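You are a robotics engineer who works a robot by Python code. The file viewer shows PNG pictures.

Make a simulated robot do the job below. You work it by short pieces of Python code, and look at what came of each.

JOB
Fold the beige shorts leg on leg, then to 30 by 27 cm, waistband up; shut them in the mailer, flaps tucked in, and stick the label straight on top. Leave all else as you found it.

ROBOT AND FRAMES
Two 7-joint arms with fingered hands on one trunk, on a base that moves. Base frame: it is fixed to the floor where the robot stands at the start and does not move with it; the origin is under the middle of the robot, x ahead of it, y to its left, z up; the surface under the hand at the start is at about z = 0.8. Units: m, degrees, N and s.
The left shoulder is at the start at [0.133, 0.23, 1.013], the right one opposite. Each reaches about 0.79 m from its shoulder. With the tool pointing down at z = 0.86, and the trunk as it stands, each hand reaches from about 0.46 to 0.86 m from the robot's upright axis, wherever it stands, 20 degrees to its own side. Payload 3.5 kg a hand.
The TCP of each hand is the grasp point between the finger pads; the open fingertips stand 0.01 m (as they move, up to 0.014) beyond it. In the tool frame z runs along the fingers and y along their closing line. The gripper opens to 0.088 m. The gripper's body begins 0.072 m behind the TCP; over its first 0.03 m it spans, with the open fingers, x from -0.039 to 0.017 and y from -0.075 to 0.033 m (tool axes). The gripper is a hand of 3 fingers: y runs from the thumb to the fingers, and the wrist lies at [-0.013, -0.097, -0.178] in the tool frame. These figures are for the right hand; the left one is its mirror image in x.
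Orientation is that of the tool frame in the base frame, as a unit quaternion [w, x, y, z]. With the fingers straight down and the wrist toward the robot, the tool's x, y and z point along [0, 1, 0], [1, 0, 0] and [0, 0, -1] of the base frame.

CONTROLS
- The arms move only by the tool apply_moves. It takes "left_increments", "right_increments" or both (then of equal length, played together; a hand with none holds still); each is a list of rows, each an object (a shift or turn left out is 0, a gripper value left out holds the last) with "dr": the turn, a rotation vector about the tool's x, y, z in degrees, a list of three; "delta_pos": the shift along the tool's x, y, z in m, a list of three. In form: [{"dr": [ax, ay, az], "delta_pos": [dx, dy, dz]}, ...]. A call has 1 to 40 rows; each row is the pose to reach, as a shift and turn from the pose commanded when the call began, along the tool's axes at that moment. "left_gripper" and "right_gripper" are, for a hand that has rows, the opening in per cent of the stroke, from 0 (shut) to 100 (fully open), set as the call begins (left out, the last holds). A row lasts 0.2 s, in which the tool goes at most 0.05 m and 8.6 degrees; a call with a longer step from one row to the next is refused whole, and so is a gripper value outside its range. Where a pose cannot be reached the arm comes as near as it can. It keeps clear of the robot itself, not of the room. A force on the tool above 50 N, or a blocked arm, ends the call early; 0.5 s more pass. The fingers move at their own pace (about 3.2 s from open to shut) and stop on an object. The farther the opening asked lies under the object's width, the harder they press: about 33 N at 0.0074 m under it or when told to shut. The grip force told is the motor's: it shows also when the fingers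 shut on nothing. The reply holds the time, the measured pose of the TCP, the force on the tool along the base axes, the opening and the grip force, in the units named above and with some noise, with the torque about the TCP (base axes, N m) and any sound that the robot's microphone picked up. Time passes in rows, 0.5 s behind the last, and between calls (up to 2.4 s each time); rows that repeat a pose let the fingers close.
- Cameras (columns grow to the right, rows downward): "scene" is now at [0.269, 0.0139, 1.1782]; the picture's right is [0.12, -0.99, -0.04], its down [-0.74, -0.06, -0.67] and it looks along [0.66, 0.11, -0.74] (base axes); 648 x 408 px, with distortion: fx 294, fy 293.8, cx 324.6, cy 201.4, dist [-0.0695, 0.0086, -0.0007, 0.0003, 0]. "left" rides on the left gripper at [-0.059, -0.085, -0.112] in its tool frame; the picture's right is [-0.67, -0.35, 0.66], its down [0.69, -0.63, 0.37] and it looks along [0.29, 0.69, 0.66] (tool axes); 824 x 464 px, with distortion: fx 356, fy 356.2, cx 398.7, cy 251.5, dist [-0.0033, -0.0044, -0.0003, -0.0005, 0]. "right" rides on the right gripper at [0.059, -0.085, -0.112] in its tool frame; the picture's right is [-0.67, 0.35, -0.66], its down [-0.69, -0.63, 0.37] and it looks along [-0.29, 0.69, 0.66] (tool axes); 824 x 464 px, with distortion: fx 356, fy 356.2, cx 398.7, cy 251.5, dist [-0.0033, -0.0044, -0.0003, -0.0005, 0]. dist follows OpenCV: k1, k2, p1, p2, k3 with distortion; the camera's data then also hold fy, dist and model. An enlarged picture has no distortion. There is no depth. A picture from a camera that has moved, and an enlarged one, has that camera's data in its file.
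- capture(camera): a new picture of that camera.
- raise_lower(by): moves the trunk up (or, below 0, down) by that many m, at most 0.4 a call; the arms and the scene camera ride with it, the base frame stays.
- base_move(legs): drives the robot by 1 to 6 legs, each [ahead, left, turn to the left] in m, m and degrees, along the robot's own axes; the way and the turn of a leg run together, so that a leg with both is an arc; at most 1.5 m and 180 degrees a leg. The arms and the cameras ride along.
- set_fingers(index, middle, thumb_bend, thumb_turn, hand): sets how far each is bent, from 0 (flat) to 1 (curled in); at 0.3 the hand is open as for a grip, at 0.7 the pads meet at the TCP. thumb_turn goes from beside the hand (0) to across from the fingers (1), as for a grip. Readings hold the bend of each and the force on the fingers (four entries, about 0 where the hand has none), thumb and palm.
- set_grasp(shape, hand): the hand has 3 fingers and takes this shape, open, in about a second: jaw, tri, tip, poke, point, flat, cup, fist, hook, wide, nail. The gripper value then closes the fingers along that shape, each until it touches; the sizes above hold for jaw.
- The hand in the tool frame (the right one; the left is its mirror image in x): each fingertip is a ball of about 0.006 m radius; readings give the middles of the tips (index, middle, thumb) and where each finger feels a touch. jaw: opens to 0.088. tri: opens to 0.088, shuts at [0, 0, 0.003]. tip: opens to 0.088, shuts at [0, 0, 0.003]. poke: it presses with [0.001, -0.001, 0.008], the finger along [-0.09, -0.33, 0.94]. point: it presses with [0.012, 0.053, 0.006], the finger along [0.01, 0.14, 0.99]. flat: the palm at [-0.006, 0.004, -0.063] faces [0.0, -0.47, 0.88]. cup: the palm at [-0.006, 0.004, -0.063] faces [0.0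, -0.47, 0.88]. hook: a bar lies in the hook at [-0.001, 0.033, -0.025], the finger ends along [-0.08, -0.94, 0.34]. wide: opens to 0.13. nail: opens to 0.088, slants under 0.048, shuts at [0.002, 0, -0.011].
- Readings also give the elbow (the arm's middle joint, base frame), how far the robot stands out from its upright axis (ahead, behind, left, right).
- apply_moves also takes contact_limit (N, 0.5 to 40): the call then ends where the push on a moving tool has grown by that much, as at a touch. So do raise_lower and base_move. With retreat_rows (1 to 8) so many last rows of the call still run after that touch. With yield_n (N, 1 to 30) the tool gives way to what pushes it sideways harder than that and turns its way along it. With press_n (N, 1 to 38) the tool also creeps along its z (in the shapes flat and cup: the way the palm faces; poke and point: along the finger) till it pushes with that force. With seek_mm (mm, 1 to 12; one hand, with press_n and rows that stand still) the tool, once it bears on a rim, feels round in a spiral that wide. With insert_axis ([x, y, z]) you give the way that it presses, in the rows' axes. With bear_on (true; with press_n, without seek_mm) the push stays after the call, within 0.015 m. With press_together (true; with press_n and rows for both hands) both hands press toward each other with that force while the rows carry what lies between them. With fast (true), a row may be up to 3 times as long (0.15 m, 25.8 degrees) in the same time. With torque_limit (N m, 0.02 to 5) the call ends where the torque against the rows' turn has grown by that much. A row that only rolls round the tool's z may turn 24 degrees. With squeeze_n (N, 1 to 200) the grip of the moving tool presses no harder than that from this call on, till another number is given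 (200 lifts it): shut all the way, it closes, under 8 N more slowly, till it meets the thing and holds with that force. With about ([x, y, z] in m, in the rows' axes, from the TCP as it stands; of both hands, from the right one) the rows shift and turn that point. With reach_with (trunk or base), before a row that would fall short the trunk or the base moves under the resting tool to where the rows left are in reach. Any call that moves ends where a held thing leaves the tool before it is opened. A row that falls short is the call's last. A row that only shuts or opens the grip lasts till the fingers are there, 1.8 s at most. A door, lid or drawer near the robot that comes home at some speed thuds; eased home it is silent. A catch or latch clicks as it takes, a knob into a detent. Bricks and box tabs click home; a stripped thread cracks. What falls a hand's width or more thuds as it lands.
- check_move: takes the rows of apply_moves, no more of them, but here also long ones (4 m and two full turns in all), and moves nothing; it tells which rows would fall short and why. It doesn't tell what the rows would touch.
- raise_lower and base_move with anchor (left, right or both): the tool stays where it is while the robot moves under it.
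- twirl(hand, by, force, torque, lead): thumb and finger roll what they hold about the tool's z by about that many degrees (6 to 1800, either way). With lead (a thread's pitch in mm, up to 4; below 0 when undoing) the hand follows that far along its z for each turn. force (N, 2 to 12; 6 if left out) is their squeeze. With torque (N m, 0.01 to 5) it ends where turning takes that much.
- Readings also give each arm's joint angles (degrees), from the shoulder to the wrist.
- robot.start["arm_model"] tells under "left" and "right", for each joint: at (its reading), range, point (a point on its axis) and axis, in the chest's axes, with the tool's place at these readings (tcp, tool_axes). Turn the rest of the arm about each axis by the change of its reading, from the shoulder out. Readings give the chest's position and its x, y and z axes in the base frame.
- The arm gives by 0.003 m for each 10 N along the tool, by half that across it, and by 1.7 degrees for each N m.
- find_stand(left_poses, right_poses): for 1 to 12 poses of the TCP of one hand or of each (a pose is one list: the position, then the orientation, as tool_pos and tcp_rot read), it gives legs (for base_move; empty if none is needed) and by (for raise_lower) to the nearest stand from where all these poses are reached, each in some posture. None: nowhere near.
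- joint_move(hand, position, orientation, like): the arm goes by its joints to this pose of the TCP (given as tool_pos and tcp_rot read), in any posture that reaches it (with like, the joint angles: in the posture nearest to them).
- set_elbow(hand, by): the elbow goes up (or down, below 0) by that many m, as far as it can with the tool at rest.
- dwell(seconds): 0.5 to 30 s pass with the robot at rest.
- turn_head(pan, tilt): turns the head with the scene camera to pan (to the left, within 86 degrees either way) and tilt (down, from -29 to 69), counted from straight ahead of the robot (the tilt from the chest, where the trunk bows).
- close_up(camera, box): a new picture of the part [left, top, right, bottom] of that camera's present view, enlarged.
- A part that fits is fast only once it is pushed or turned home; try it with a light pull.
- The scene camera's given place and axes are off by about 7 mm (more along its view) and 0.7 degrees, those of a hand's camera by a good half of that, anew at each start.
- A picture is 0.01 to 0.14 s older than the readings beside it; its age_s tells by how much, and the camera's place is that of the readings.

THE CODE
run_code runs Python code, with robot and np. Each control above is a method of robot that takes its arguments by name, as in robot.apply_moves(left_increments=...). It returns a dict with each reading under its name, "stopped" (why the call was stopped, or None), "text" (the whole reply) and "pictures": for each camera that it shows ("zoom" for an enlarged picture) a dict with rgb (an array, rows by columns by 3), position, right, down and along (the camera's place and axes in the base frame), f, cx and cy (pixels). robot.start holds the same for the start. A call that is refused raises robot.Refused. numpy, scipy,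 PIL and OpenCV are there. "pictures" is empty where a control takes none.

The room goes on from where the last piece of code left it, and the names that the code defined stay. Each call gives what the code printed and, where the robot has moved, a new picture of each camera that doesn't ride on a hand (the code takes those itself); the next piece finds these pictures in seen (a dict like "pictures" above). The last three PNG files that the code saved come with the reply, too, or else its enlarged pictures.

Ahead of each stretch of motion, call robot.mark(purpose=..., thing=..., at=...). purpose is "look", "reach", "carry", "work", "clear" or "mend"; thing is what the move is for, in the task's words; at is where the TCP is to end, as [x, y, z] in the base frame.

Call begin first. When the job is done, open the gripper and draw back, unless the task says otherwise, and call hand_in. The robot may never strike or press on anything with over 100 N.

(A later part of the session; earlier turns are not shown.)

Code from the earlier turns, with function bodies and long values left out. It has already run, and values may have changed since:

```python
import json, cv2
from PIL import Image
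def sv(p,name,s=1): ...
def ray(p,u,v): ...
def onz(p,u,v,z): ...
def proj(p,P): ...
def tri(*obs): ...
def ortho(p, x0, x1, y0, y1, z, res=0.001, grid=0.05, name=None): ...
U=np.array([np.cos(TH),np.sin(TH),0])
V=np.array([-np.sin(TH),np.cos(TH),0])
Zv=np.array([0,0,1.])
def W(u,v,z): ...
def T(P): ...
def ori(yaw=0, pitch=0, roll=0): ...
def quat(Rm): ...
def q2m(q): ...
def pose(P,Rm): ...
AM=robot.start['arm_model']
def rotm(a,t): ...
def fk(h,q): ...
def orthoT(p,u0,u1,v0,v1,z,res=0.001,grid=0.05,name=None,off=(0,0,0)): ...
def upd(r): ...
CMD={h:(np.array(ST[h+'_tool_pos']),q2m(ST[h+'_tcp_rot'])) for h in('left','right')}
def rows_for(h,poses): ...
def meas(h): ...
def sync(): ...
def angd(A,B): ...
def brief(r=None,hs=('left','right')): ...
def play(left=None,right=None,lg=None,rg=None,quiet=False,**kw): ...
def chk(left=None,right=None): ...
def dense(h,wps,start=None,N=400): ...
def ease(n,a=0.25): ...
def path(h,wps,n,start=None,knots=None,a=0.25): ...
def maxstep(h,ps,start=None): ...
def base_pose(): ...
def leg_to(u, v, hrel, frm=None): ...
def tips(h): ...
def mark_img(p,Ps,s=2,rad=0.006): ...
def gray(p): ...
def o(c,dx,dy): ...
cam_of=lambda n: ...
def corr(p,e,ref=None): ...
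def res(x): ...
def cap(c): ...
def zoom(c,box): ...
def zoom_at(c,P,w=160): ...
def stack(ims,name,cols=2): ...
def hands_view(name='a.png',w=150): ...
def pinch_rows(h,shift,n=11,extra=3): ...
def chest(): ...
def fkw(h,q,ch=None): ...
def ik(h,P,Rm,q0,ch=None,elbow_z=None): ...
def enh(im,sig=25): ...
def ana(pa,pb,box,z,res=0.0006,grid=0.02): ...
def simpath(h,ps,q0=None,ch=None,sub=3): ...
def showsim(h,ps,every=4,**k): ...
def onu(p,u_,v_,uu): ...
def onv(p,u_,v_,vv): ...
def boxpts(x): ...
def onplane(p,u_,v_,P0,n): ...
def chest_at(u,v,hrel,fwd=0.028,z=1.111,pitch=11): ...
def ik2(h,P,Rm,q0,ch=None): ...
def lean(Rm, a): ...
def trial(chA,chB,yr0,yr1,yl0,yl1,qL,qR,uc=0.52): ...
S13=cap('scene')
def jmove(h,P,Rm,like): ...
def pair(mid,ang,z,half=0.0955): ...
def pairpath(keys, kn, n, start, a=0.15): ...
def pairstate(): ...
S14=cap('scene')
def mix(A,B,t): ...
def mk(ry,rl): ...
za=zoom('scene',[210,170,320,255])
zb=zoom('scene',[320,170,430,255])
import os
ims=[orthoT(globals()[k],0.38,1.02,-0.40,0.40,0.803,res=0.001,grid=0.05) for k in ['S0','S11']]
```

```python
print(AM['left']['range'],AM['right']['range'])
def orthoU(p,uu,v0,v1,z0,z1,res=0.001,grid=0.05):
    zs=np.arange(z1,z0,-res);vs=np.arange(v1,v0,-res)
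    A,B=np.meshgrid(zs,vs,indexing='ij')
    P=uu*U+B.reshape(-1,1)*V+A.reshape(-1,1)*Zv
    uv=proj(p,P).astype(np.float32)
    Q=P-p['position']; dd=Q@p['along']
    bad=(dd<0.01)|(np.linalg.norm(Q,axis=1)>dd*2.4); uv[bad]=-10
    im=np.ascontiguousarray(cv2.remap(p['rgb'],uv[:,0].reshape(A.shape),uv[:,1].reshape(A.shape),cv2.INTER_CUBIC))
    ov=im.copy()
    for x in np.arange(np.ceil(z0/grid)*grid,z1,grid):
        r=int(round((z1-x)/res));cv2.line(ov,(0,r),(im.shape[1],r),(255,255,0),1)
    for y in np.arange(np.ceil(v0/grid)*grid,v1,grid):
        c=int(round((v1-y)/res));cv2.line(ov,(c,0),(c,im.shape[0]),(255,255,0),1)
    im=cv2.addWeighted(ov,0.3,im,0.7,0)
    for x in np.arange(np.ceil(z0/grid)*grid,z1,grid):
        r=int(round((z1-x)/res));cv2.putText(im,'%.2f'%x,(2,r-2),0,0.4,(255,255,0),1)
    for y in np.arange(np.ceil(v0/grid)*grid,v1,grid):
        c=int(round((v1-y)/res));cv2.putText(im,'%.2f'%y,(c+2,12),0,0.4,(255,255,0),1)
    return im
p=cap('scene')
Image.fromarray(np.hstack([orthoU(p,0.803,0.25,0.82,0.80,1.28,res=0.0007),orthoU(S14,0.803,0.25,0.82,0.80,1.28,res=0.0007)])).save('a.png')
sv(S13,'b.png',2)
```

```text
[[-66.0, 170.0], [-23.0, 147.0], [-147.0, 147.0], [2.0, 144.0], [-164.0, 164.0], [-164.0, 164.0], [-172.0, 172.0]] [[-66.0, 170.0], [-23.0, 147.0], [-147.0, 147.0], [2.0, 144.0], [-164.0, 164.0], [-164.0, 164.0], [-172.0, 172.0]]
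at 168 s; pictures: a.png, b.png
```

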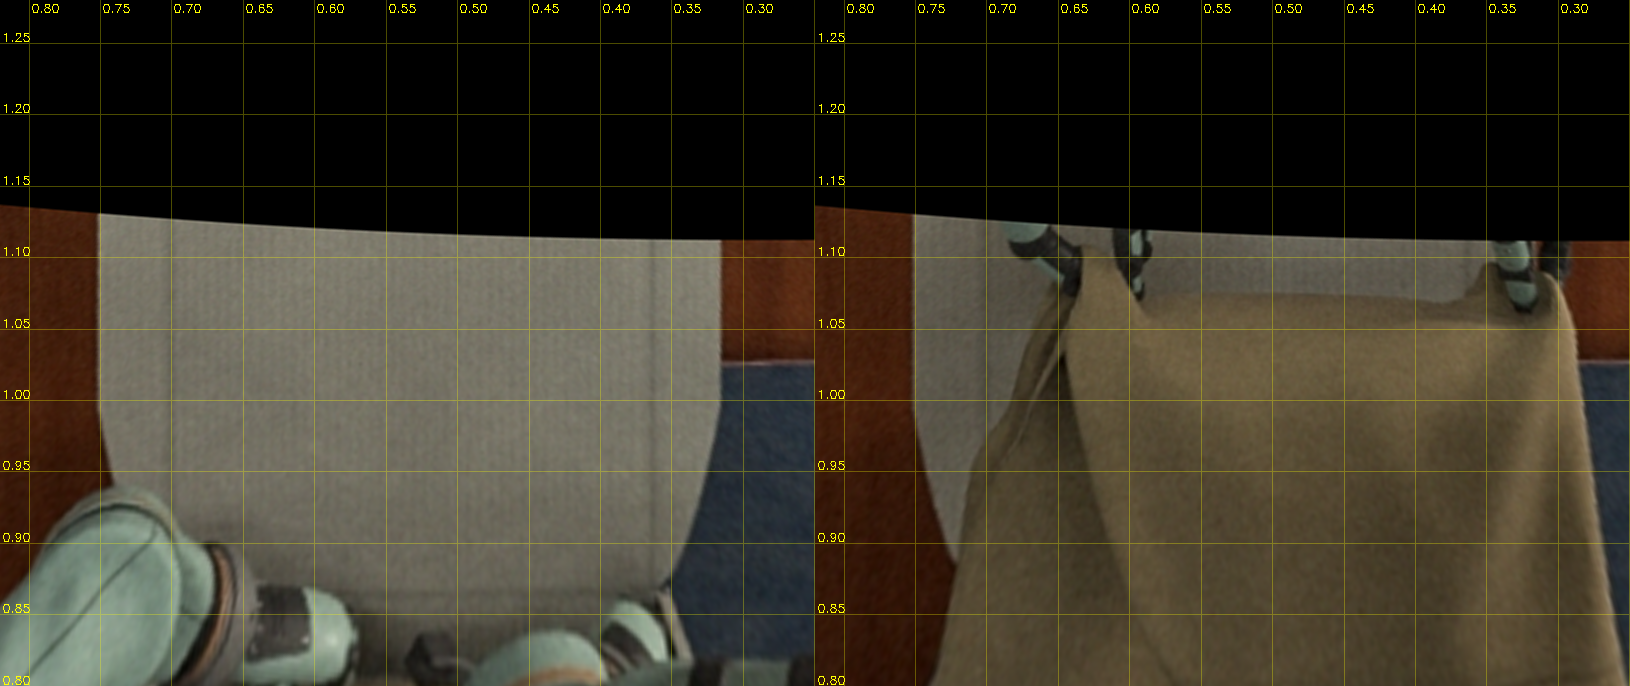

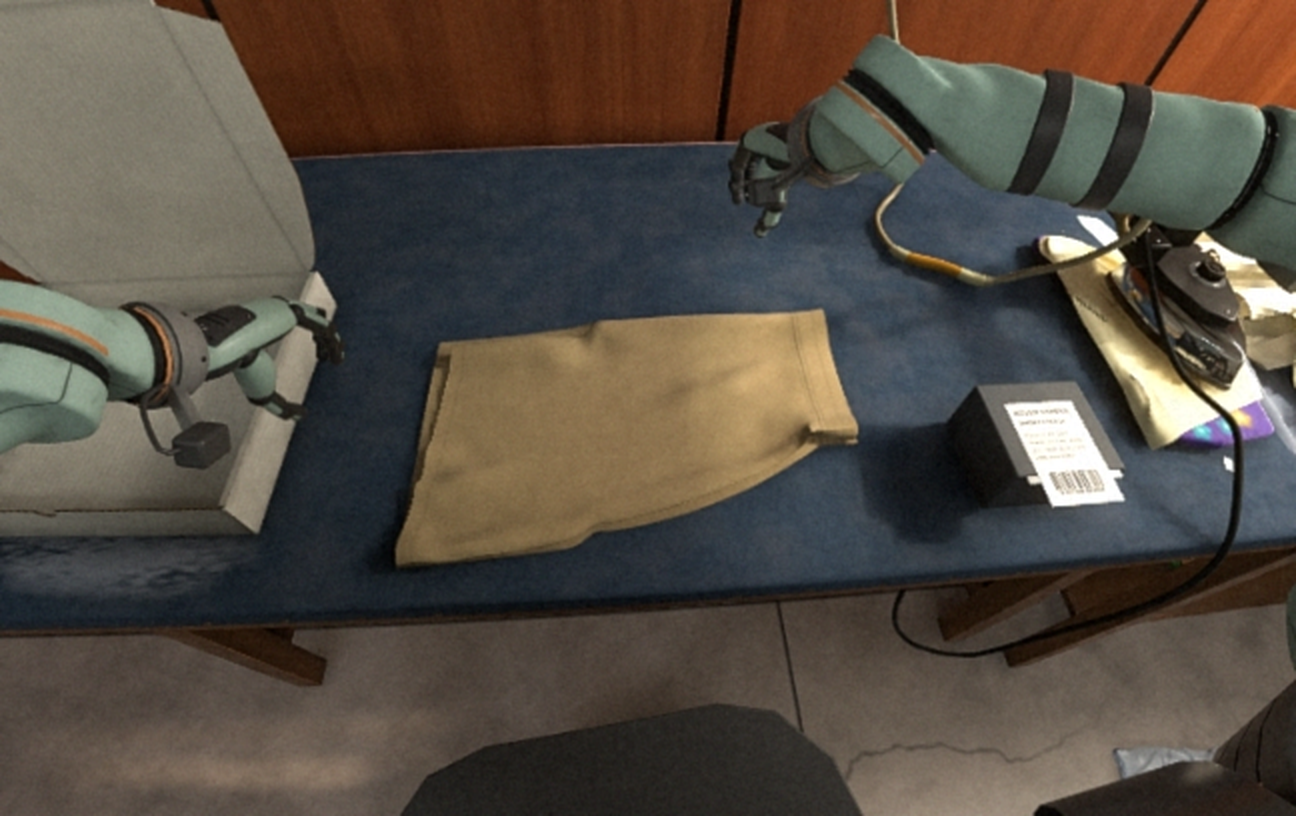

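```python
HU,HZ=0.803,0.860
VC={'left':0.7025,'right':0.3625}
def lidf(th):
    t=np.radians(th);return -np.cos(t)*U+np.sin(t)*Zv,-np.sin(t)*U-np.cos(t)*Zv
def sidepose(h,th,ph,phh,be,s,r,dy=0,dz=0):
    e1,n=lidf(th);e2=V if h=='left' else -V
    f=lambda a:np.cos(np.radians(a))*e2+np.sin(np.radians(a))*n
    m=lambda a:-np.sin(np.radians(a))*e2+np.cos(np.radians(a))*n
    y=-m(phh);b=np.radians(be);z=-(np.cos(b)*e1+np.sin(b)*f(phh));x=np.cross(y,z)
    P=W(HU,VC[h],HZ)+s*e1+r*f(ph)+dy*y+dz*z
    return P,np.array([x,y,z]).T
def Tp(pose): return T(pose[0]),pose[1]
for be in (20,40):
  for h in ('left','right'):
    pre=sidepose(h,90,0,0,be,0.25,0.03,dz=-0.07)
    mid=((0.62,0.60,0.98),ori(-50,0)) if h=='left' else ((0.66,0.34,1.0),ori(-10,5))
    ps=path(h,[mid,Tp(pre)],20)+[sidepose(h,90,0,0,be,0.25,0.03)]*4+[sidepose(h,90,a,a,be,0.25,0.03) for a in np.arange(5,121,5)]
    print(be,h);showsim(h,ps,4)
```

```text
20 left
l 3 [ 46.  16. -19.  83.  59. -79.  -9.] elbow [0.456 0.772 0.951] wrist [0.676 0.609 1.036] err 0.000
l 7 [ 66.   5. -17.  68.  60. -96.  21.] elbow [0.499 0.682 1.024] wrist [0.696 0.506 1.137] err 0.000
l 11 [  78.    6.  -10.   60.   58. -101.   42.] elbow [0.52  0.665 1.084] wrist [0.719 0.509 1.221] err 0.000
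l 15 [104.  13. -18.  14.  61. -73.  39.] elbow [0.527 0.656 1.231] wrist [0.791 0.557 1.291] err 0.013
l 19 [105.  20. -36.  14.  72. -65.  47.] elbow [0.533 0.683 1.242] wrist [0.802 0.606 1.308] err 0.044
l 23 [ 95.  32. -36.  14.  72. -65.  47.] elbow [0.547 0.756 1.206] wrist [0.832 0.747 1.241] err 0.158
l 27 [ 95.  34. -36.  14.  72. -65.  47.] elbow [0.547 0.764 1.205] wrist [0.832 0.763 1.24 ] err 0.167
l 31 [ 95.  31. -16.  14.  55. -89.  73.] elbow [0.547 0.758 1.209] wrist [0.831 0.754 1.25 ] err 0.140
l 35 [ 95.  20.  18.  14.  -0. -89.  96.] elbow [0.546 0.718 1.196] wrist [0.829 0.685 1.228] err 0.160
l 39 [ 106.   10.   52.   14.  -25. -133.  139.] elbow [0.531 0.669 1.235] wrist [0.802 0.598 1.298] err 0.063
l 43 [ 105.   10.   48.   14.  -17. -140.  161.] elbow [0.532 0.669 1.23 ] wrist [0.804 0.597 1.289] err 0.056
l 47 [ 109.   13.  147.    2. -124. -127.  166.] elbow [0.539 0.685 1.213] wrist [0.803 0.589 1.271] err 0.065
20 right
r 3 [ 83.  37. -95.  87.  52. -88. 153.] elbow [0.454 0.169 1.124] wrist [0.601 0.382 0.997] err 0.000
r 7 [ 92.  62. -97.  98.  58. -63. 115.] elbow [0.393 0.076 1.205] wrist [0.598 0.24  1.09 ] err 0.000
r 11 [100.  73. -98.  88.  91. -49.  62.] elbow [0.352 0.052 1.252] wrist [0.618 0.141 1.191] err 0.000
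r 15 [100.  53. -81.  30. 137. -73.  16.] elbow [0.426 0.123 1.241] wrist [0.699 0.049 1.289] err 0.000
r 19 [105.  46. -84.  13. 147. -73.   8.] elbow [0.446 0.163 1.251] wrist [0.701 0.048 1.318] err 0.034
r 23 [108.  46. -84.  13. 147. -88.  22.] elbow [0.444 0.168 1.267] wrist [0.696 0.058 1.349] err 0.226
r 27 [108.  46. -84.  13. 147. -89.  36.] elbow [0.444 0.168 1.266] wrist [0.697 0.058 1.346] err 0.224
r 31 [107.  46. -84.  13. 147. -89.  44.] elbow [0.445 0.167 1.263] wrist [0.698 0.055 1.34 ] err 0.227
r 35 [105.  46. -84.  13. 158. -98.  62.] elbow [0.446 0.164 1.254] wrist [0.7   0.05  1.324] err 0.206
r 39 [104.  46. -84.  13. 155. -93.  62.] elbow [0.446 0.162 1.248] wrist [0.702 0.047 1.312] err 0.224
r 43 [103.  46. -84.  13. 155. -91.  62.] elbow [0.447 0.161 1.243] wrist [0.702 0.044 1.303] err 0.237
r 47 [102.  46. -84.  13. 155. -91.  62.] elbow [0.447 0.159 1.239] wrist [0.703 0.041 1.295] err 0.247
40 left
l 3 [ 47.  16. -19.  83.  59. -81.  -7.] elbow [0.459 0.768 0.955] wrist [0.677 0.603 1.044] err 0.000
l 7 [ 69.   5. -16.  66.  61. -98.  24.] elbow [0.504 0.676 1.036] wrist [0.7   0.502 1.153] err 0.000
l 11 [ 77.   7.  -7.  60.  61. -97.  42.] elbow [0.522 0.673 1.082] wrist [0.732 0.534 1.219] err 0.000
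l 15 [ 99.  15.   2.  16.  58. -71.  35.] elbow [0.538 0.681 1.211] wrist [0.81  0.607 1.266] err 0.008
l 19 [105.  13.  91.  16. -23. -62.  26.] elbow [0.54  0.696 1.223] wrist [0.822 0.667 1.27 ] err 0.035
l 23 [133.  21. 147.  83. -54. -81. -29.] elbow [0.494 0.695 1.345] wrist [0.706 0.857 1.238] err 0.000
l 27 [138.  10. 145.  99. -47. -67. -29.] elbow [0.466 0.637 1.356] wrist [0.659 0.814 1.238] err 0.000
l 31 [142.  -2. 145. 108. -45. -50. -20.] elbow [0.434 0.578 1.347] wrist [0.63  0.758 1.238] err 0.000
l 35 [145. -13. 147. 109. -63. -30.   8.] elbow [0.401 0.533 1.325] wrist [0.621 0.696 1.238] err 0.000
l 39 [ 143.  -23.  143.  102. -111.  -31.   76.] elbow [0.384 0.503 1.287] wrist [0.635 0.634 1.238] err 0.000
l 43 [ 140.  -23.  143.   88. -139.  -52.  129.] elbow [0.394 0.504 1.276] wrist [0.668 0.58  1.238] err 0.000
l 47 [ 131.  -18.  138.   67. -137.  -85.  162.] elbow [0.432 0.526 1.258] wrist [0.718 0.542 1.238] err 0.000
40 right
r 3 [ 84.  37. -94.  88.  52. -88. 152.] elbow [0.455 0.169 1.126] wrist [0.6   0.382 1.001] err 0.000
r 7 [ 92.  63. -97.  98.  59. -63. 113.] elbow [0.391 0.074 1.208] wrist [0.599 0.239 1.097] err 0.000
r 11 [ 99.  74. -96.  86.  96. -47.  56.] elbow [0.346 0.047 1.248] wrist [0.618 0.122 1.194] err 0.000
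r 15 [ 97.  48. -75.  11. 154. -85.   9.] elbow [0.442 0.141 1.219] wrist [ 0.687 -0.002  1.26 ] err 0.013
r 19 [ 98.  49. -77.  12. 161. -76.   9.] elbow [0.437 0.136 1.227] wrist [ 0.681 -0.007  1.275] err 0.044
r 23 [ 98.  52. -81.  61. 136. -49.  39.] elbow [0.431 0.127 1.229] wrist [0.706 0.209 1.238] err 0.000
r 27 [ 115.   56. -108.   81.  105.  -29.   87.] elbow [0.407 0.127 1.298] wrist [0.659 0.251 1.238] err 0.000
r 31 [ 126.   52. -119.   91.   79.  -41.  142.] elbow [0.405 0.158 1.337] wrist [0.63  0.307 1.238] err 0.000
r 35 [ 131.   43. -122.   91.   86.  -61.  170.] elbow [0.415 0.207 1.355] wrist [0.621 0.369 1.238] err 0.000
r 39 [  75.   14.  -26.   82.   54. -147.  172.] elbow [0.466 0.263 1.076] wrist [0.635 0.431 1.238] err 0.000
r 43 [  80.   -8.   -5.   63.   17. -148.  172.] elbow [0.457 0.37  1.08 ] wrist [0.668 0.485 1.238] err 0.000
r 47 [ 116.  -23.  105.   31.  -98. -111.  172.] elbow [0.435 0.454 1.204] wrist [0.713 0.519 1.239] err 0.003
at 168 s; pictures: none, as the robot has not moved
```

```python
for be in (25,45,65):
  for h in ('left','right'):
    pre=sidepose(h,90,0,0,be,0.24,0.03,dz=-0.06)
    mid=(W(0.62,0.62,0.98),ori(-50,0)) if h=='left' else (W(0.68,0.33,1.0),ori(-10,5))
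    ps=path(h,[mid,pre],16)+[sidepose(h,90,0,0,be,0.24,0.03)]*4+[sidepose(h,90,a,a,be,0.24,0.03) for a in np.arange(5,101,5)]
    print(be,h);showsim(h,ps,4)
```

```text
25 left
l 3 [ 33.  29. -15. 113.  72. -96.  11.] elbow [0.407 0.859 0.931] wrist [0.591 0.689 1.072] err 0.000
l 7 [  43.   44.  -11.  123.   98. -116.   60.] elbow [0.45  0.909 1.006] wrist [0.565 0.72  1.189] err 0.000
l 11 [  52.   53.   -4.  108.  105. -116.   76.] elbow [0.468 0.935 1.07 ] wrist [0.618 0.793 1.271] err 0.000
l 15 [  66.   51.   -3.   78.   96. -113.   70.] elbow [0.503 0.904 1.116] wrist [0.706 0.844 1.31 ] err 0.000
l 19 [  59.   47.   -4.   84.   90. -107.   70.] elbow [0.496 0.897 1.077] wrist [0.706 0.819 1.256] err 0.000
l 23 [  58.   49.   -9.   95.   81. -114.   99.] elbow [0.49  0.906 1.074] wrist [0.672 0.779 1.256] err 0.000
l 27 [  61.   48.  -16.  100.   80. -130.  131.] elbow [0.498 0.897 1.082] wrist [0.654 0.73  1.256] err 0.000
l 31 [  68.   47.  -27.   99.   93. -154.  170.] elbow [0.514 0.877 1.105] wrist [0.654 0.677 1.256] err 0.000
l 35 [ 142.   41. -147.   91.  123.  -75.  172.] elbow [0.46  0.762 1.397] wrist [0.671 0.627 1.256] err 0.000
l 39 [ 136.   33. -147.   71.  148.  -92.  172.] elbow [0.483 0.724 1.369] wrist [0.724 0.602 1.272] err 0.012
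25 right
r 3 [ 86.  37. -93.  97.  58. -97. 154.] elbow [0.458 0.172 1.137] wrist [0.57  0.413 1.027] err 0.000
r 7 [ 97.  56. -89. 109.  74. -82. 116.] elbow [0.418 0.107 1.222] wrist [0.563 0.344 1.15 ] err 0.000
r 11 [ 99.  62. -78.  92.  98. -65.  77.] elbow [0.396 0.088 1.247] wrist [0.624 0.263 1.257] err 0.000
r 15 [100.  49. -69.  56. 120. -71.  49.] elbow [0.438 0.143 1.242] wrist [0.706 0.221 1.31 ] err 0.000
r 19 [ 96.  48. -71.  62. 114. -62.  52.] elbow [0.441 0.141 1.219] wrist [0.706 0.246 1.256] err 0.000
r 23 [102.  52. -82.  77.  96. -62.  92.] elbow [0.43  0.132 1.249] wrist [0.672 0.286 1.256] err 0.000
r 27 [109.  49. -89.  82.  90. -74. 126.] elbow [0.434 0.152 1.272] wrist [0.654 0.335 1.256] err 0.000
r 31 [115.  42. -96.  80.  97. -90. 153.] elbow [0.446 0.193 1.291] wrist [0.654 0.388 1.256] err 0.000
r 35 [ 122.   31. -107.   69.  114. -100.  172.] elbow [0.454 0.258 1.309] wrist [0.671 0.438 1.256] err 0.000
r 39 [ 132.    9. -143.   47.  155.  -97.  172.] elbow [0.444 0.37  1.31 ] wrist [0.705 0.478 1.256] err 0.000
45 left
l 3 [ 33.  30. -15. 115.  74. -99.  15.] elbow [0.411 0.863 0.936] wrist [0.587 0.691 1.084] err 0.000
l 7 [  41.   45.   -7.  123.  101. -113.   60.] elbow [0.443 0.917 1.004] wrist [0.569 0.742 1.194] err 0.000
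l 11 [  44.   51.    7.  106.  108. -107.   71.] elbow [0.447 0.941 1.039] wrist [0.621 0.845 1.247] err 0.000
l 15 [  57.   49.    9.   76.  102. -103.   66.] elbow [0.485 0.915 1.076] wrist [0.706 0.91  1.259] err 0.000
l 19 [ 53.  43.   7.  82.  95. -98.  66.] elbow [0.48  0.898 1.042] wrist [0.706 0.867 1.217] err 0.000
l 23 [ 47.  44.   4.  99.  77. -97.  93.] elbow [0.462 0.908 1.022] wrist [0.656 0.824 1.217] err 0.000
l 27 [  47.   41.   -2.  109.   63. -111.  122.] elbow [0.465 0.896 1.015] wrist [0.623 0.766 1.217] err 0.000
l 31 [  51.   33.   -7.  111.   54. -135.  149.] elbow [0.483 0.847 1.006] wrist [0.612 0.701 1.217] err 0.000
l 35 [  56.   18.   -7.  105.   43. -157.  167.] elbow [0.493 0.765 0.996] wrist [0.624 0.636 1.217] err 0.000
l 39 [  63.    2.   -0.   91.   16. -159.  172.] elbow [0.489 0.682 1.008] wrist [0.658 0.578 1.217] err 0.000
45 right
r 3 [ 87.  39. -92.  99.  60. -96. 150.] elbow [0.456 0.165 1.15 ] wrist [0.571 0.407 1.046] err 0.000
r 7 [ 97.  60. -86. 109.  78. -78. 106.] elbow [0.405 0.094 1.233] wrist [0.568 0.325 1.179] err 0.000
r 11 [ 92.  66. -72.  89. 108. -55.  66.] elbow [0.379 0.067 1.227] wrist [0.629 0.208 1.246] err 0.000
r 15 [ 90.  52. -60.  55. 133. -63.  40.] elbow [0.427 0.116 1.202] wrist [0.706 0.155 1.259] err 0.000
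r 19 [ 87.  50. -63.  61. 127. -54.  43.] elbow [0.432 0.12  1.184] wrist [0.706 0.198 1.217] err 0.000
r 23 [ 96.  59. -81.  83.  91. -38.  93.] elbow [0.408 0.096 1.229] wrist [0.656 0.241 1.217] err 0.000
r 27 [100.  58. -84.  94.  69. -58. 141.] elbow [0.412 0.106 1.243] wrist [0.623 0.299 1.217] err 0.000
r 31 [105.  50. -87.  95.  72. -85. 172.] elbow [0.434 0.142 1.255] wrist [0.612 0.364 1.217] err 0.000
r 35 [  72.   15.  -29.   86.   49. -141.  172.] elbow [0.46  0.252 1.061] wrist [0.624 0.429 1.217] err 0.000
r 39 [  75.   -7.   -9.   68.   13. -143.  172.] elbow [0.451 0.363 1.059] wrist [0.658 0.487 1.217] err 0.000
65 left
l 3 [  34.   32.  -15.  117.   78. -103.   22.] elbow [0.416 0.868 0.943] wrist [0.581 0.693 1.1  ] err 0.000
l 7 [  38.   45.   -1.  121.  105. -109.   59.] elbow [0.431 0.924 0.996] wrist [0.574 0.77  1.193] err 0.000
l 11 [  38.   46.   15.  103.  112. -100.   66.] elbow [0.426 0.937 1.005] wrist [0.622 0.889 1.209] err 0.000
l 15 [ 49.  44.  19.  73. 108. -94.  60.] elbow [0.468 0.911 1.034] wrist [0.706 0.953 1.189] err 0.000
l 19 [ 47.  38.  16.  80. 101. -89.  62.] elbow [0.466 0.887 1.007] wrist [0.706 0.899 1.164] err 0.000
l 23 [ 39.  34.  15. 101.  74. -81.  85.] elbow [0.435 0.887 0.97 ] wrist [0.645 0.854 1.164] err 0.000
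l 27 [ 37.  27.  11. 114.  47. -90. 110.] elbow [0.427 0.854 0.945] wrist [0.602 0.791 1.164] err 0.000
l 31 [  40.   17.    4.  119.   22. -103.  127.] elbow [0.433 0.796 0.933] wrist [0.584 0.717 1.164] err 0.000
l 35 [  45.    7.   -3.  113.   -1. -115.  142.] elbow [0.441 0.736 0.939] wrist [0.593 0.641 1.164] err 0.000
l 39 [  52.   -2.   -3.   98.  -19. -125.  158.] elbow [0.452 0.68  0.962] wrist [0.626 0.573 1.164] err 0.000
65 right
r 3 [ 89.  43. -91. 102.  62. -94. 145.] elbow [0.451 0.152 1.167] wrist [0.569 0.395 1.071] err 0.000
r 7 [ 95.  66. -81. 109.  81. -67.  98.] elbow [0.381 0.07  1.232] wrist [0.571 0.283 1.198] err 0.000
r 11 [ 83.  68. -65.  85. 122. -46.  52.] elbow [0.365 0.05  1.198] wrist [0.631 0.156 1.22 ] err 0.000
r 15 [ 79.  50. -50.  51. 148. -60.  30.] elbow [0.421 0.107 1.152] wrist [0.706 0.112 1.189] err 0.000
r 19 [ 78.  48. -53.  59. 142. -49.  32.] elbow [0.425 0.113 1.139] wrist [0.706 0.166 1.164] err 0.000
r 23 [ 109.   60. -112.   85.  104.    5.   81.] elbow [0.401 0.103 1.27 ] wrist [0.645 0.211 1.164] err 0.000
r 27 [ 134.   43. -147.   99.  162.   36.   45.] elbow [0.408 0.2   1.361] wrist [0.603 0.274 1.164] err 0.000
r 31 [ 131.   40. -147.  106.  162.   62.   39.] elbow [0.421 0.212 1.35 ] wrist [0.574 0.296 1.122] err 0.017
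r 35 [-32. 115.  62. 144. 160. 125. -51.] elbow [0.175 0.016 1.29 ] wrist [0.354 0.239 1.269] err 0.398
r 39 [-32. 115.  62. 144. 164. 121. -41.] elbow [0.175 0.016 1.29 ] wrist [0.354 0.239 1.269] err 0.395
at 168 s; pictures: none, as the robot has not moved
```

```python
RLw=lean(ori(-80,0),10)
pL0,RL_=CMD['left'];pR0,RR_=CMD['right']
Lp=[(pL0+V*d+Zv*z_,RL_) for d,z_ in ((0.002,0),(0.006,0),(0.010,0.001),(0.014,0.004))]
Rp=[(pR0+Zv*z_,RR_) for z_ in (0,0,0.001,0.004)]
Lp+=path('left',[(W(0.752,0.612,0.868),RL_),(W(0.69,0.595,0.895),mix(RL_,RLw,0.5)),(W(0.592,0.55,0.872),RLw)],16,start=Lp[-1],knots=[0,0.27,0.6,1],a=0.2)
Rw=sidepose('right',90,0,0,30,0.255,0.03)[1]
Rp+=path('right',[(W(0.748,0.402,0.89),RR_),(W(0.70,0.35,1.0),mix(RR_,Rw,0.5)),(W(0.715,0.295,1.14),Rw)],16,start=Rp[-1],knots=[0,0.25,0.6,1],a=0.2)
print(maxstep('left',Lp),maxstep('right',Rp));t=chk(Lp,Rp)
showsim('left',Lp,4);showsim('right',Rp,4);
```

```text
(np.float64(0.0214), np.float64(1.82)) (np.float64(0.0312), np.float64(5.78))
every row is in reach
l 3 [ 36.  26. -15.  85.  68. -69. -32.] elbow [0.422 0.837 0.934] wrist [0.671 0.705 0.988] err 0.000
l 7 [ 37.  27. -15.  90.  70. -74. -27.] elbow [0.426 0.845 0.94 ] wrist [0.667 0.708 1.016] err 0.000
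l 11 [ 37.  31. -16. 100.  77. -85. -15.] elbow [0.428 0.859 0.948] wrist [0.642 0.7   1.055] err 0.000
l 15 [ 35.  32. -21. 110.  80. -93.  -2.] elbow [0.417 0.865 0.942] wrist [0.595 0.674 1.061] err 0.000
l 19 [ 32.  29. -26. 116.  78. -95.   4.] elbow [0.402 0.858 0.927] wrist [0.557 0.648 1.046] err 0.000
r 3 [ 81.  19. -93.  70.  52. -95. 162.] elbow [0.468 0.251 1.084] wrist [0.616 0.464 0.962] err 0.000
r 7 [  84.   24.  -90.   79.   58. -102.  164.] elbow [0.471 0.232 1.109] wrist [0.607 0.463 1.007] err 0.000
r 11 [ 89.  50. -85. 107.  60. -85. 145.] elbow [0.433 0.121 1.178] wrist [0.564 0.367 1.109] err 0.000
r 15 [ 94.  68. -78. 106.  83. -57.  98.] elbow [0.371 0.061 1.234] wrist [0.58  0.258 1.216] err 0.000
r 19 [ 96.  69. -71.  89. 118. -60.  60.] elbow [0.367 0.061 1.245] wrist [0.618 0.195 1.288] err 0.000
at 168 s; pictures: scene
```

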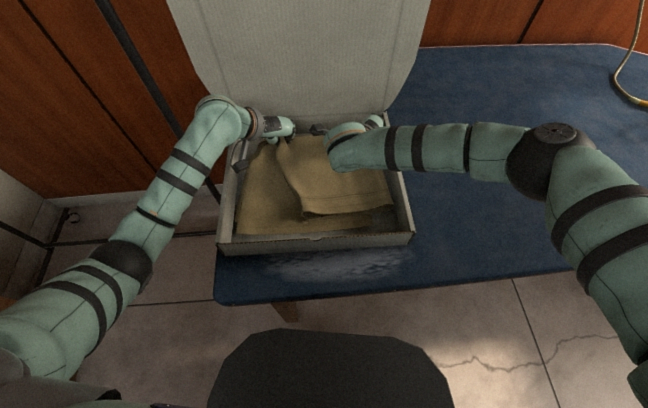

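```python
robot.mark(purpose='clear',thing='beige shorts',at=[float(x) for x in Lp[-1][0]])
r=play(Lp,Rp,lg=48,rg=48)
z=zoom('scene',[200,90,450,265]); sv(z,'z.png',1)
orthoT(z,0.44,0.86,0.30,0.76,0.812,res=0.0006,grid=0.02,name='o.png')
L14=cap('left');R14=cap('right');stack([L14,R14],'a.png',1)
```

```text
left T [0.5914 0.5497 0.872 ] F [-1.8  4.   1. ] open 0.0429 grip 0.1 ff [0.1, 0.0, 0.1, 0.0, 0.1, 0.0] q [31.4, 29.1, -25.8, 117.5, 78.1, -96.3, 5.0]
right T [0.7138 0.2926 1.1401] F [ 1.1  2.6 -0.9] open 0.0435 grip 0.1 ff [0.1, 0.1, 0.0, 0.1, 0.0, 0.0] q [87.5, 67.5, -57.3, 90.0, 114.0, -67.7, 64.4]
t 172.8 base [0.0055, 0.5549, 6.9] chest [0.0149, 0.5524, 1.1622] [-0.239, 0.216]
at 173 s; pictures: scene, z.png, o.png, a.png
```

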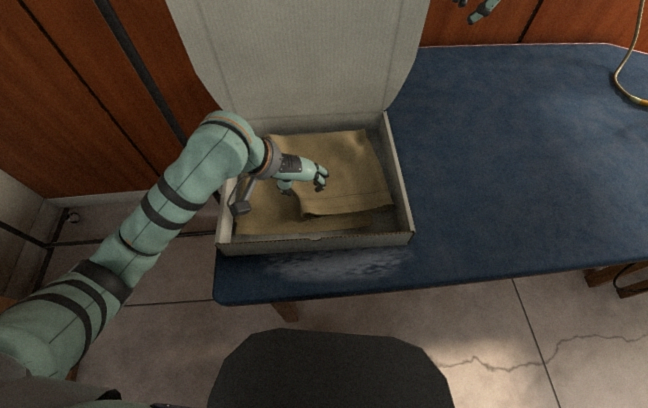

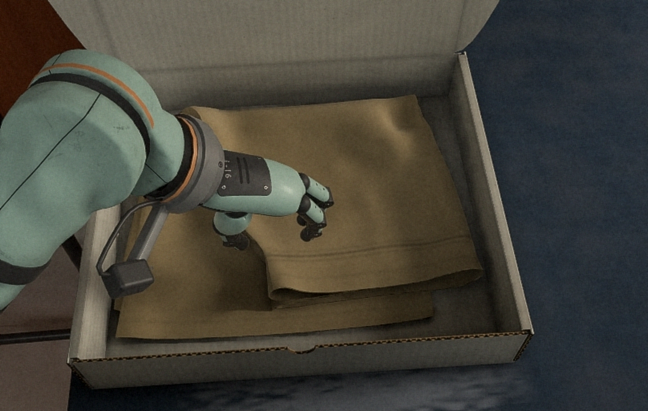

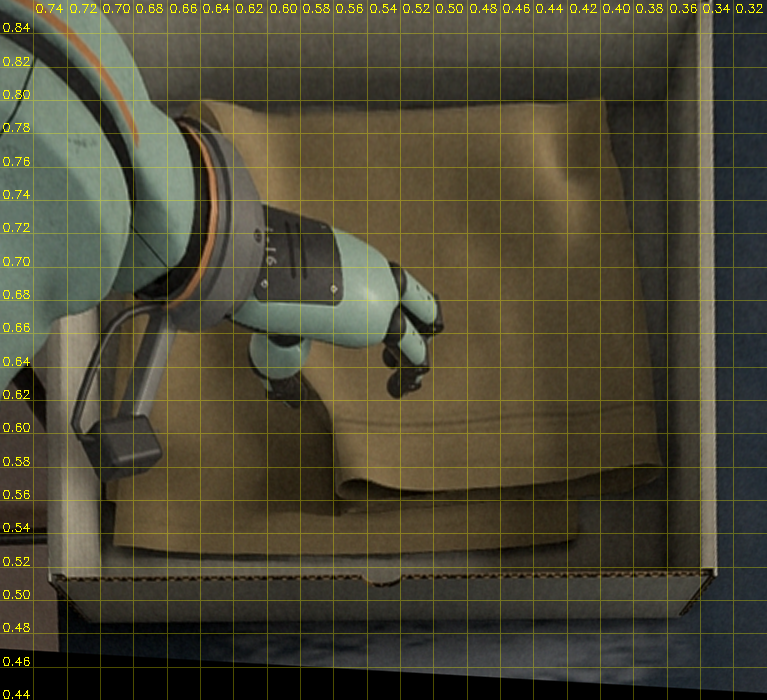

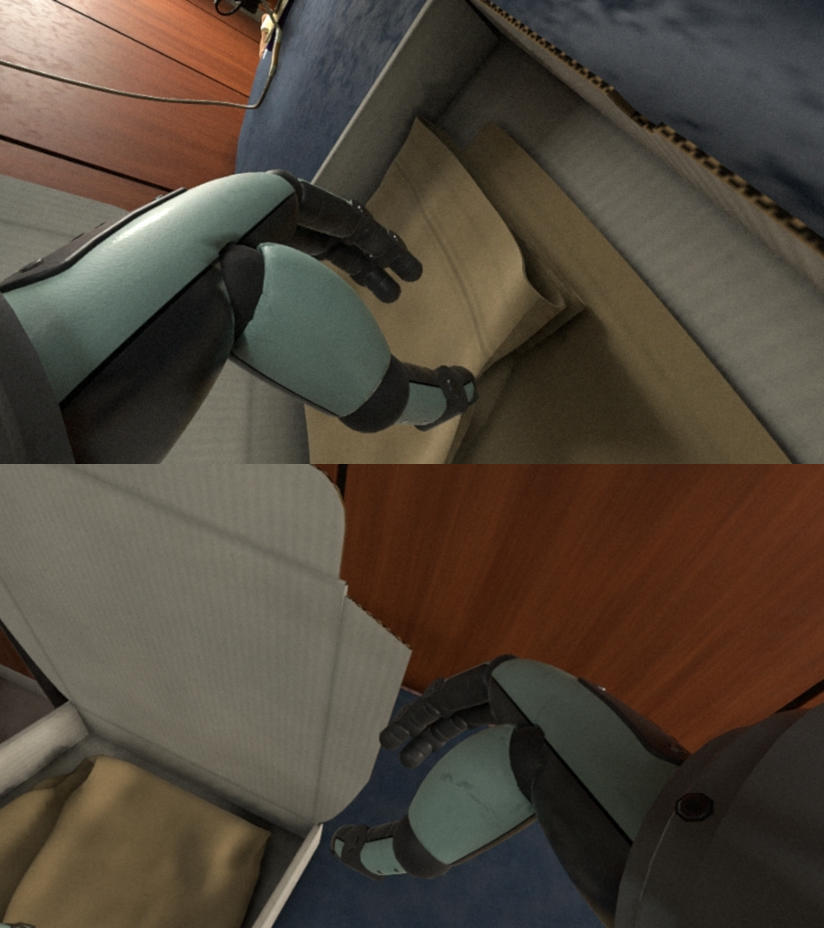

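```python
zl=zoom('left',[440,230,680,440]); zs=zoom('scene',[270,175,350,230])
sv(zl,'a.png',1.5); sv(zs,'b.png',1.5)
print(zl['rgb'].shape,zs['rgb'].shape, T(tips('left')))
```

```text
(460, 824, 3) (411, 648, 3) [[0.5918 0.6065 0.5862]
 [0.5222 0.5241 0.5775]
 [0.4168 0.7096 0.8693]]
at 173 s; pictures: a.png, b.png
```

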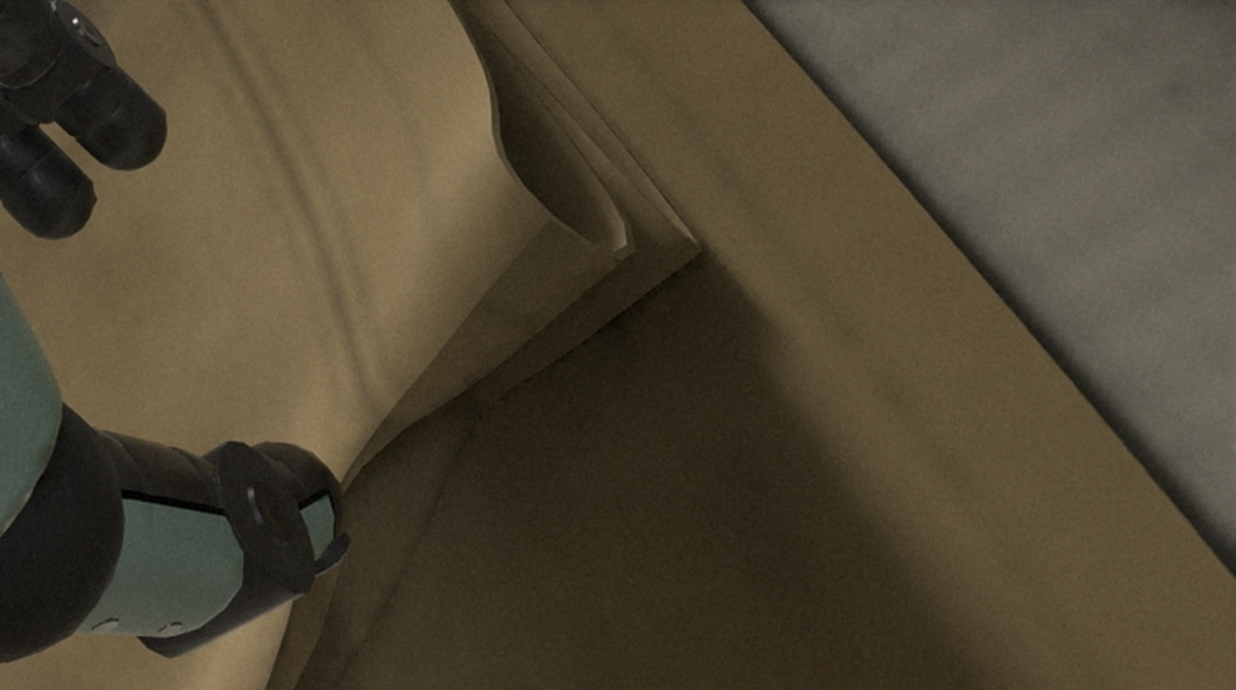

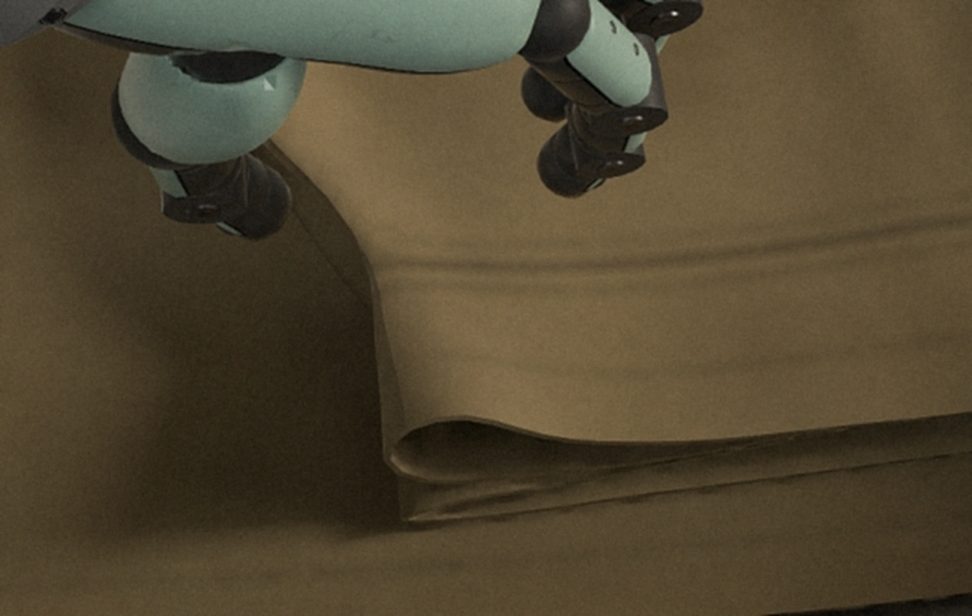

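```python
k=1/1.5
for nm,a,b in [('lower corner',(700,248),(401,521)),('upper corner',(620,260),(384,460)),('lower notch',(476,400),(368,308)),('loop top',(505,160),(450,420))]:
    X,e=tri((zl,a[0]*k,a[1]*k),(zs,b[0]*k,b[1]*k));print(nm,T(X).round(4),e)
tp=tips('left')
print([T(x).round(4) for x in tp])
# check on finger tips
for nm,a,b,i in [('index',(125,128),(570,165),0),('middle',(52,196),(548,95),1)]:
    X,e=tri((zl,a[0]*k,a[1]*k),(zs,b[0]*k,b[1]*k));print(nm,T(X).round(4),e,T(tp[i]).round(4))
for nm,a,b in [('hem inner',(497,122),(433,318))]:
    X,e=tri((L14,*a),(z,*b));print(nm,T(X).round(4),e)
X,e=tri((L14,416,117),(z,484,272));print('waistR',T(X).round(4),e)
```

```text
lower corner [0.551  0.5556 0.8147] [0.0004, 0.0004]
upper corner [0.5558 0.5575 0.8293] [0.0005, 0.0005]
lower notch [0.5873 0.5604 0.8249] [0.0029, 0.0029]
loop top [0.5565 0.5447 0.8424] [0.0, 0.0]
[array([0.5918, 0.5222, 0.869 ]), array([0.6065, 0.5241, 0.8713]), array([0.5862, 0.5775, 0.8693])]
index [0.5908 0.5213 0.87  ] [0.0002, 0.0002] [0.5918 0.5222 0.869 ]
middle [0.6036 0.5247 0.8738] [0.0007, 0.0007] [0.6065 0.5241 0.8713]
hem inner [0.537  0.4134 0.8034] [0.0016, 0.0016]
waistR [0.5732 0.3655 0.8258] [0.0026, 0.0026]
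at 173 s; pictures: none, as the robot has not moved
```

```python
G=W(0.577,0.548,0.8236)
robot.mark(purpose='reach',thing='waistband of the beige shorts',at=[float(x) for x in G])
Lp=path('left',[(W(0.580,0.5485,0.845),RLw),(G,RLw)],5,a=0.3)
r=play(Lp,None,quiet=True)
robot.mark(purpose='work',thing='waistband of the beige shorts',at=[float(x) for x in G])
yv=RLw[:,1]*np.array([1,1,0]);yv/=np.linalg.norm(yv)
Lp=[(G+yv*0.0205*min(1,(i+1)/7.5),RLw) for i in range(9)]
r=play(Lp,None,lg=0)
zl=zoom('left',[330,200,680,440]); zs=zoom('scene',[210,120,430,260])
sv(zl,'a.png',1.3); sv(zs,'b.png',1.6)
```

```text
left T [0.5801 0.528  0.8238] F [-0.8  3.6  1.7] open 0.0 grip 23.4 ff [0.0, 0.0, 0.1, 0.0, 0.0, 0.0] q [27.0, 24.0, -29.4, 113.4, 68.5, -90.0, -0.9]
right T [0.7138 0.2924 1.1398] F [ 1.1  2.4 -0.7] open 0.0435 grip 0.1 ff [0.1, 0.0, 0.0, 0.0, 0.0, 0.0] q [87.5, 67.4, -57.3, 90.0, 113.9, -67.7, 64.4]
t 176.5 base [0.0055, 0.5548, 6.9] chest [0.0147, 0.5522, 1.1621] [-0.239, 0.216]
at 177 s; pictures: scene, a.png, b.png
```

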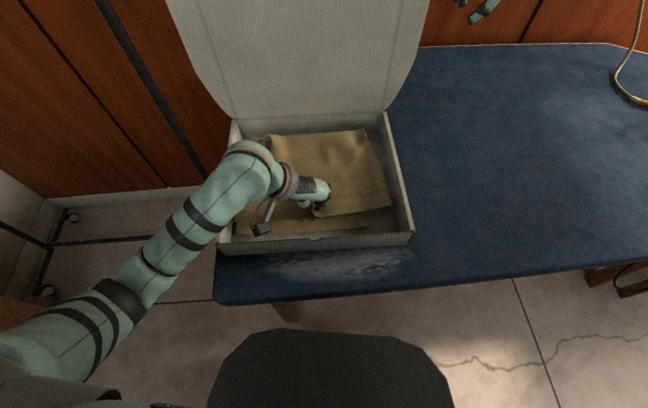

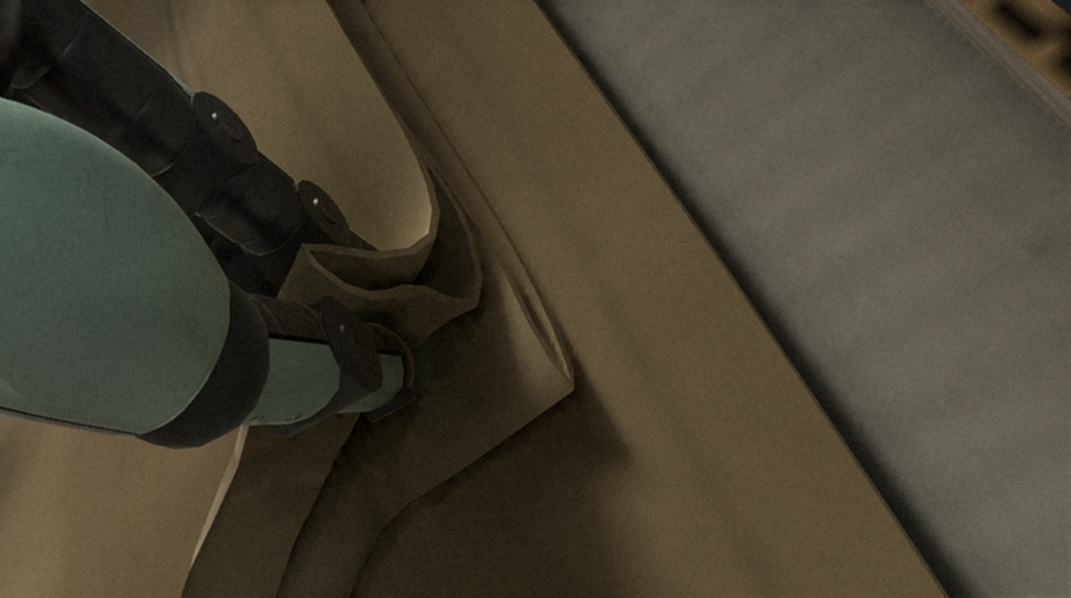

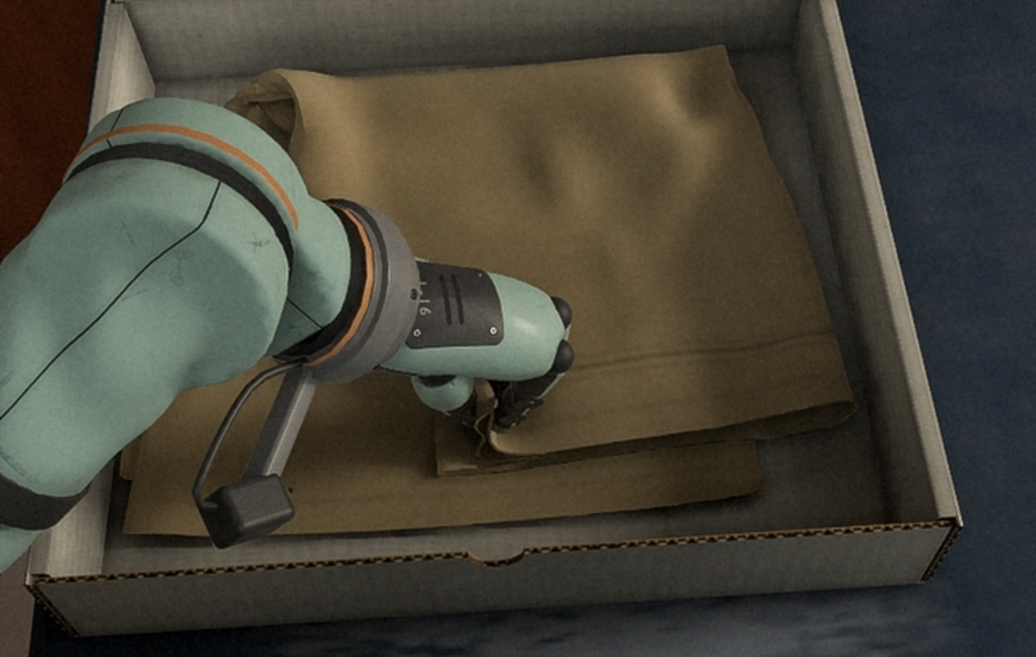

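```python
p0=CMD['left'][0]
tgt=p0+U*0.016+V*0.034
robot.mark(purpose='work',thing='waistband of the beige shorts',at=[float(x) for x in tgt])
Lp=path('left',[(tgt,RLw)],7,a=0.3)
r=play(Lp,None)
zl=zoom('left',[330,200,680,440]); zs=zoom('scene',[210,120,430,260])
sv(zl,'a.png',1.3); sv(zs,'b.png',1.6)
orthoT(zs,0.48,0.84,0.32,0.74,0.818,res=0.0005,grid=0.02,name='o.png');
```

```text
left T [0.5964 0.5618 0.8235] F [-1.5  1.   1.5] open 0.0 grip 32.7 ff [0.1, 0.0, 0.0, 0.0, 0.1, 0.0] q [26.2, 28.6, -26.0, 112.5, 73.4, -88.1, -5.5]
right T [0.7138 0.2925 1.1399] F [ 0.4  1.9 -1.3] open 0.0435 grip 0.0 ff [0.1, 0.1, 0.1, 0.1, 0.0, 0.1] q [87.5, 67.4, -57.3, 90.0, 113.9, -67.8, 64.5]
t 178.3 base [0.0055, 0.5548, 6.9] chest [0.0148, 0.5523, 1.1621] [-0.239, 0.216]
at 178 s; pictures: scene, a.png, b.png, o.png
```

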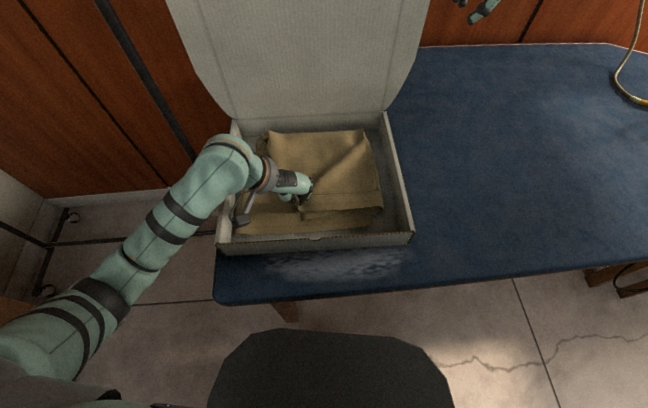

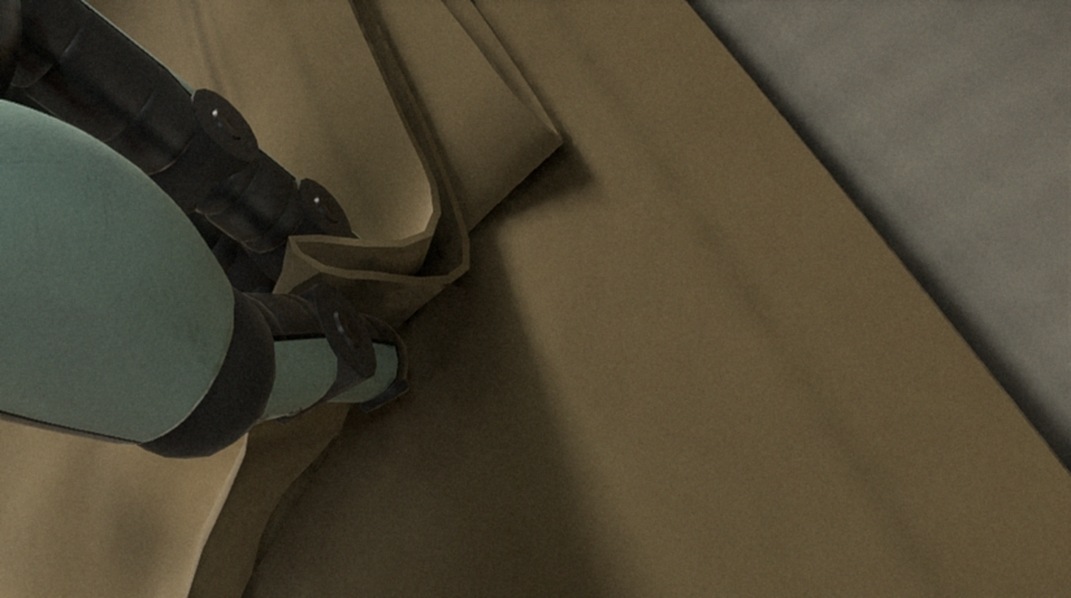

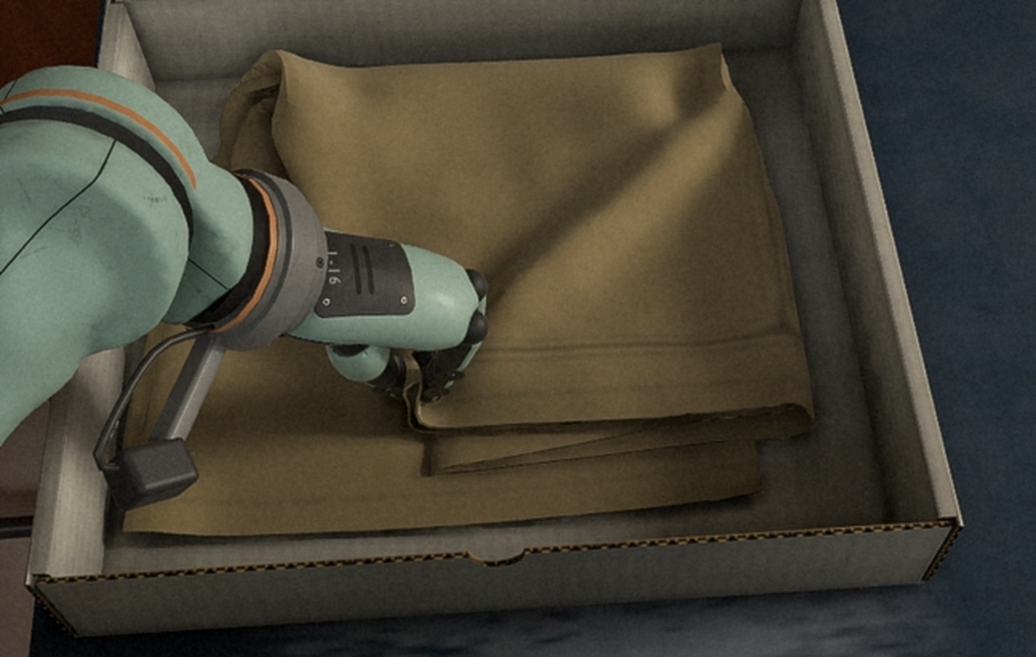

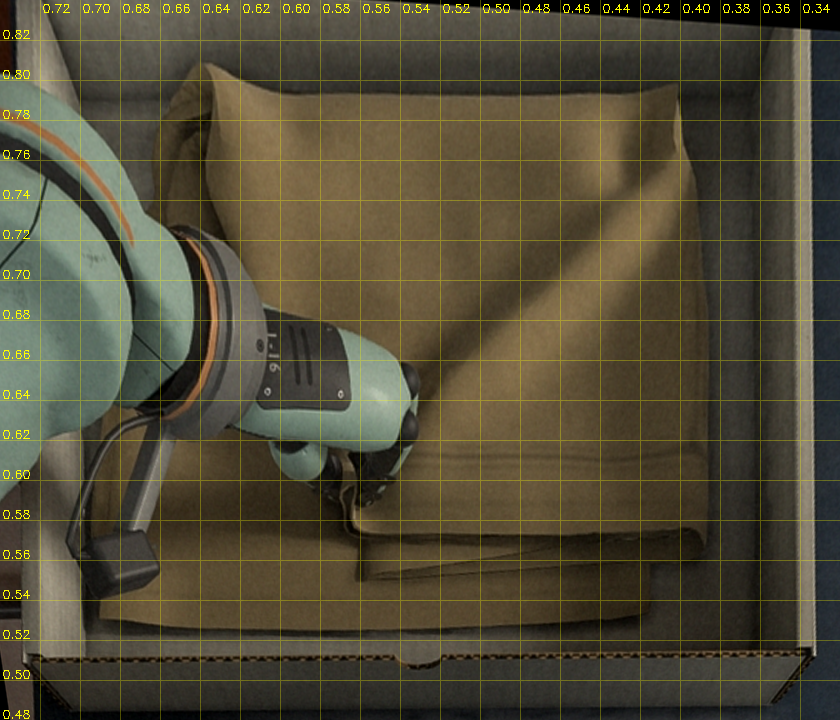

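```python
R15=cap('right');S16=cap('scene')
zr=zoom('right',[250,0,500,260]);sv(zr,'b.png',1.3)
Image.fromarray(np.hstack([orthoU(R15,0.803,0.28,0.78,0.82,1.26,res=0.0006,grid=0.02),orthoU(S16,0.803,0.28,0.78,0.82,1.26,res=0.0006,grid=0.02)])).save('a.png')
print(T(R15['position']))
```

```text
[0.628  0.2856 1.2723]
at 178 s; pictures: b.png, a.png
```

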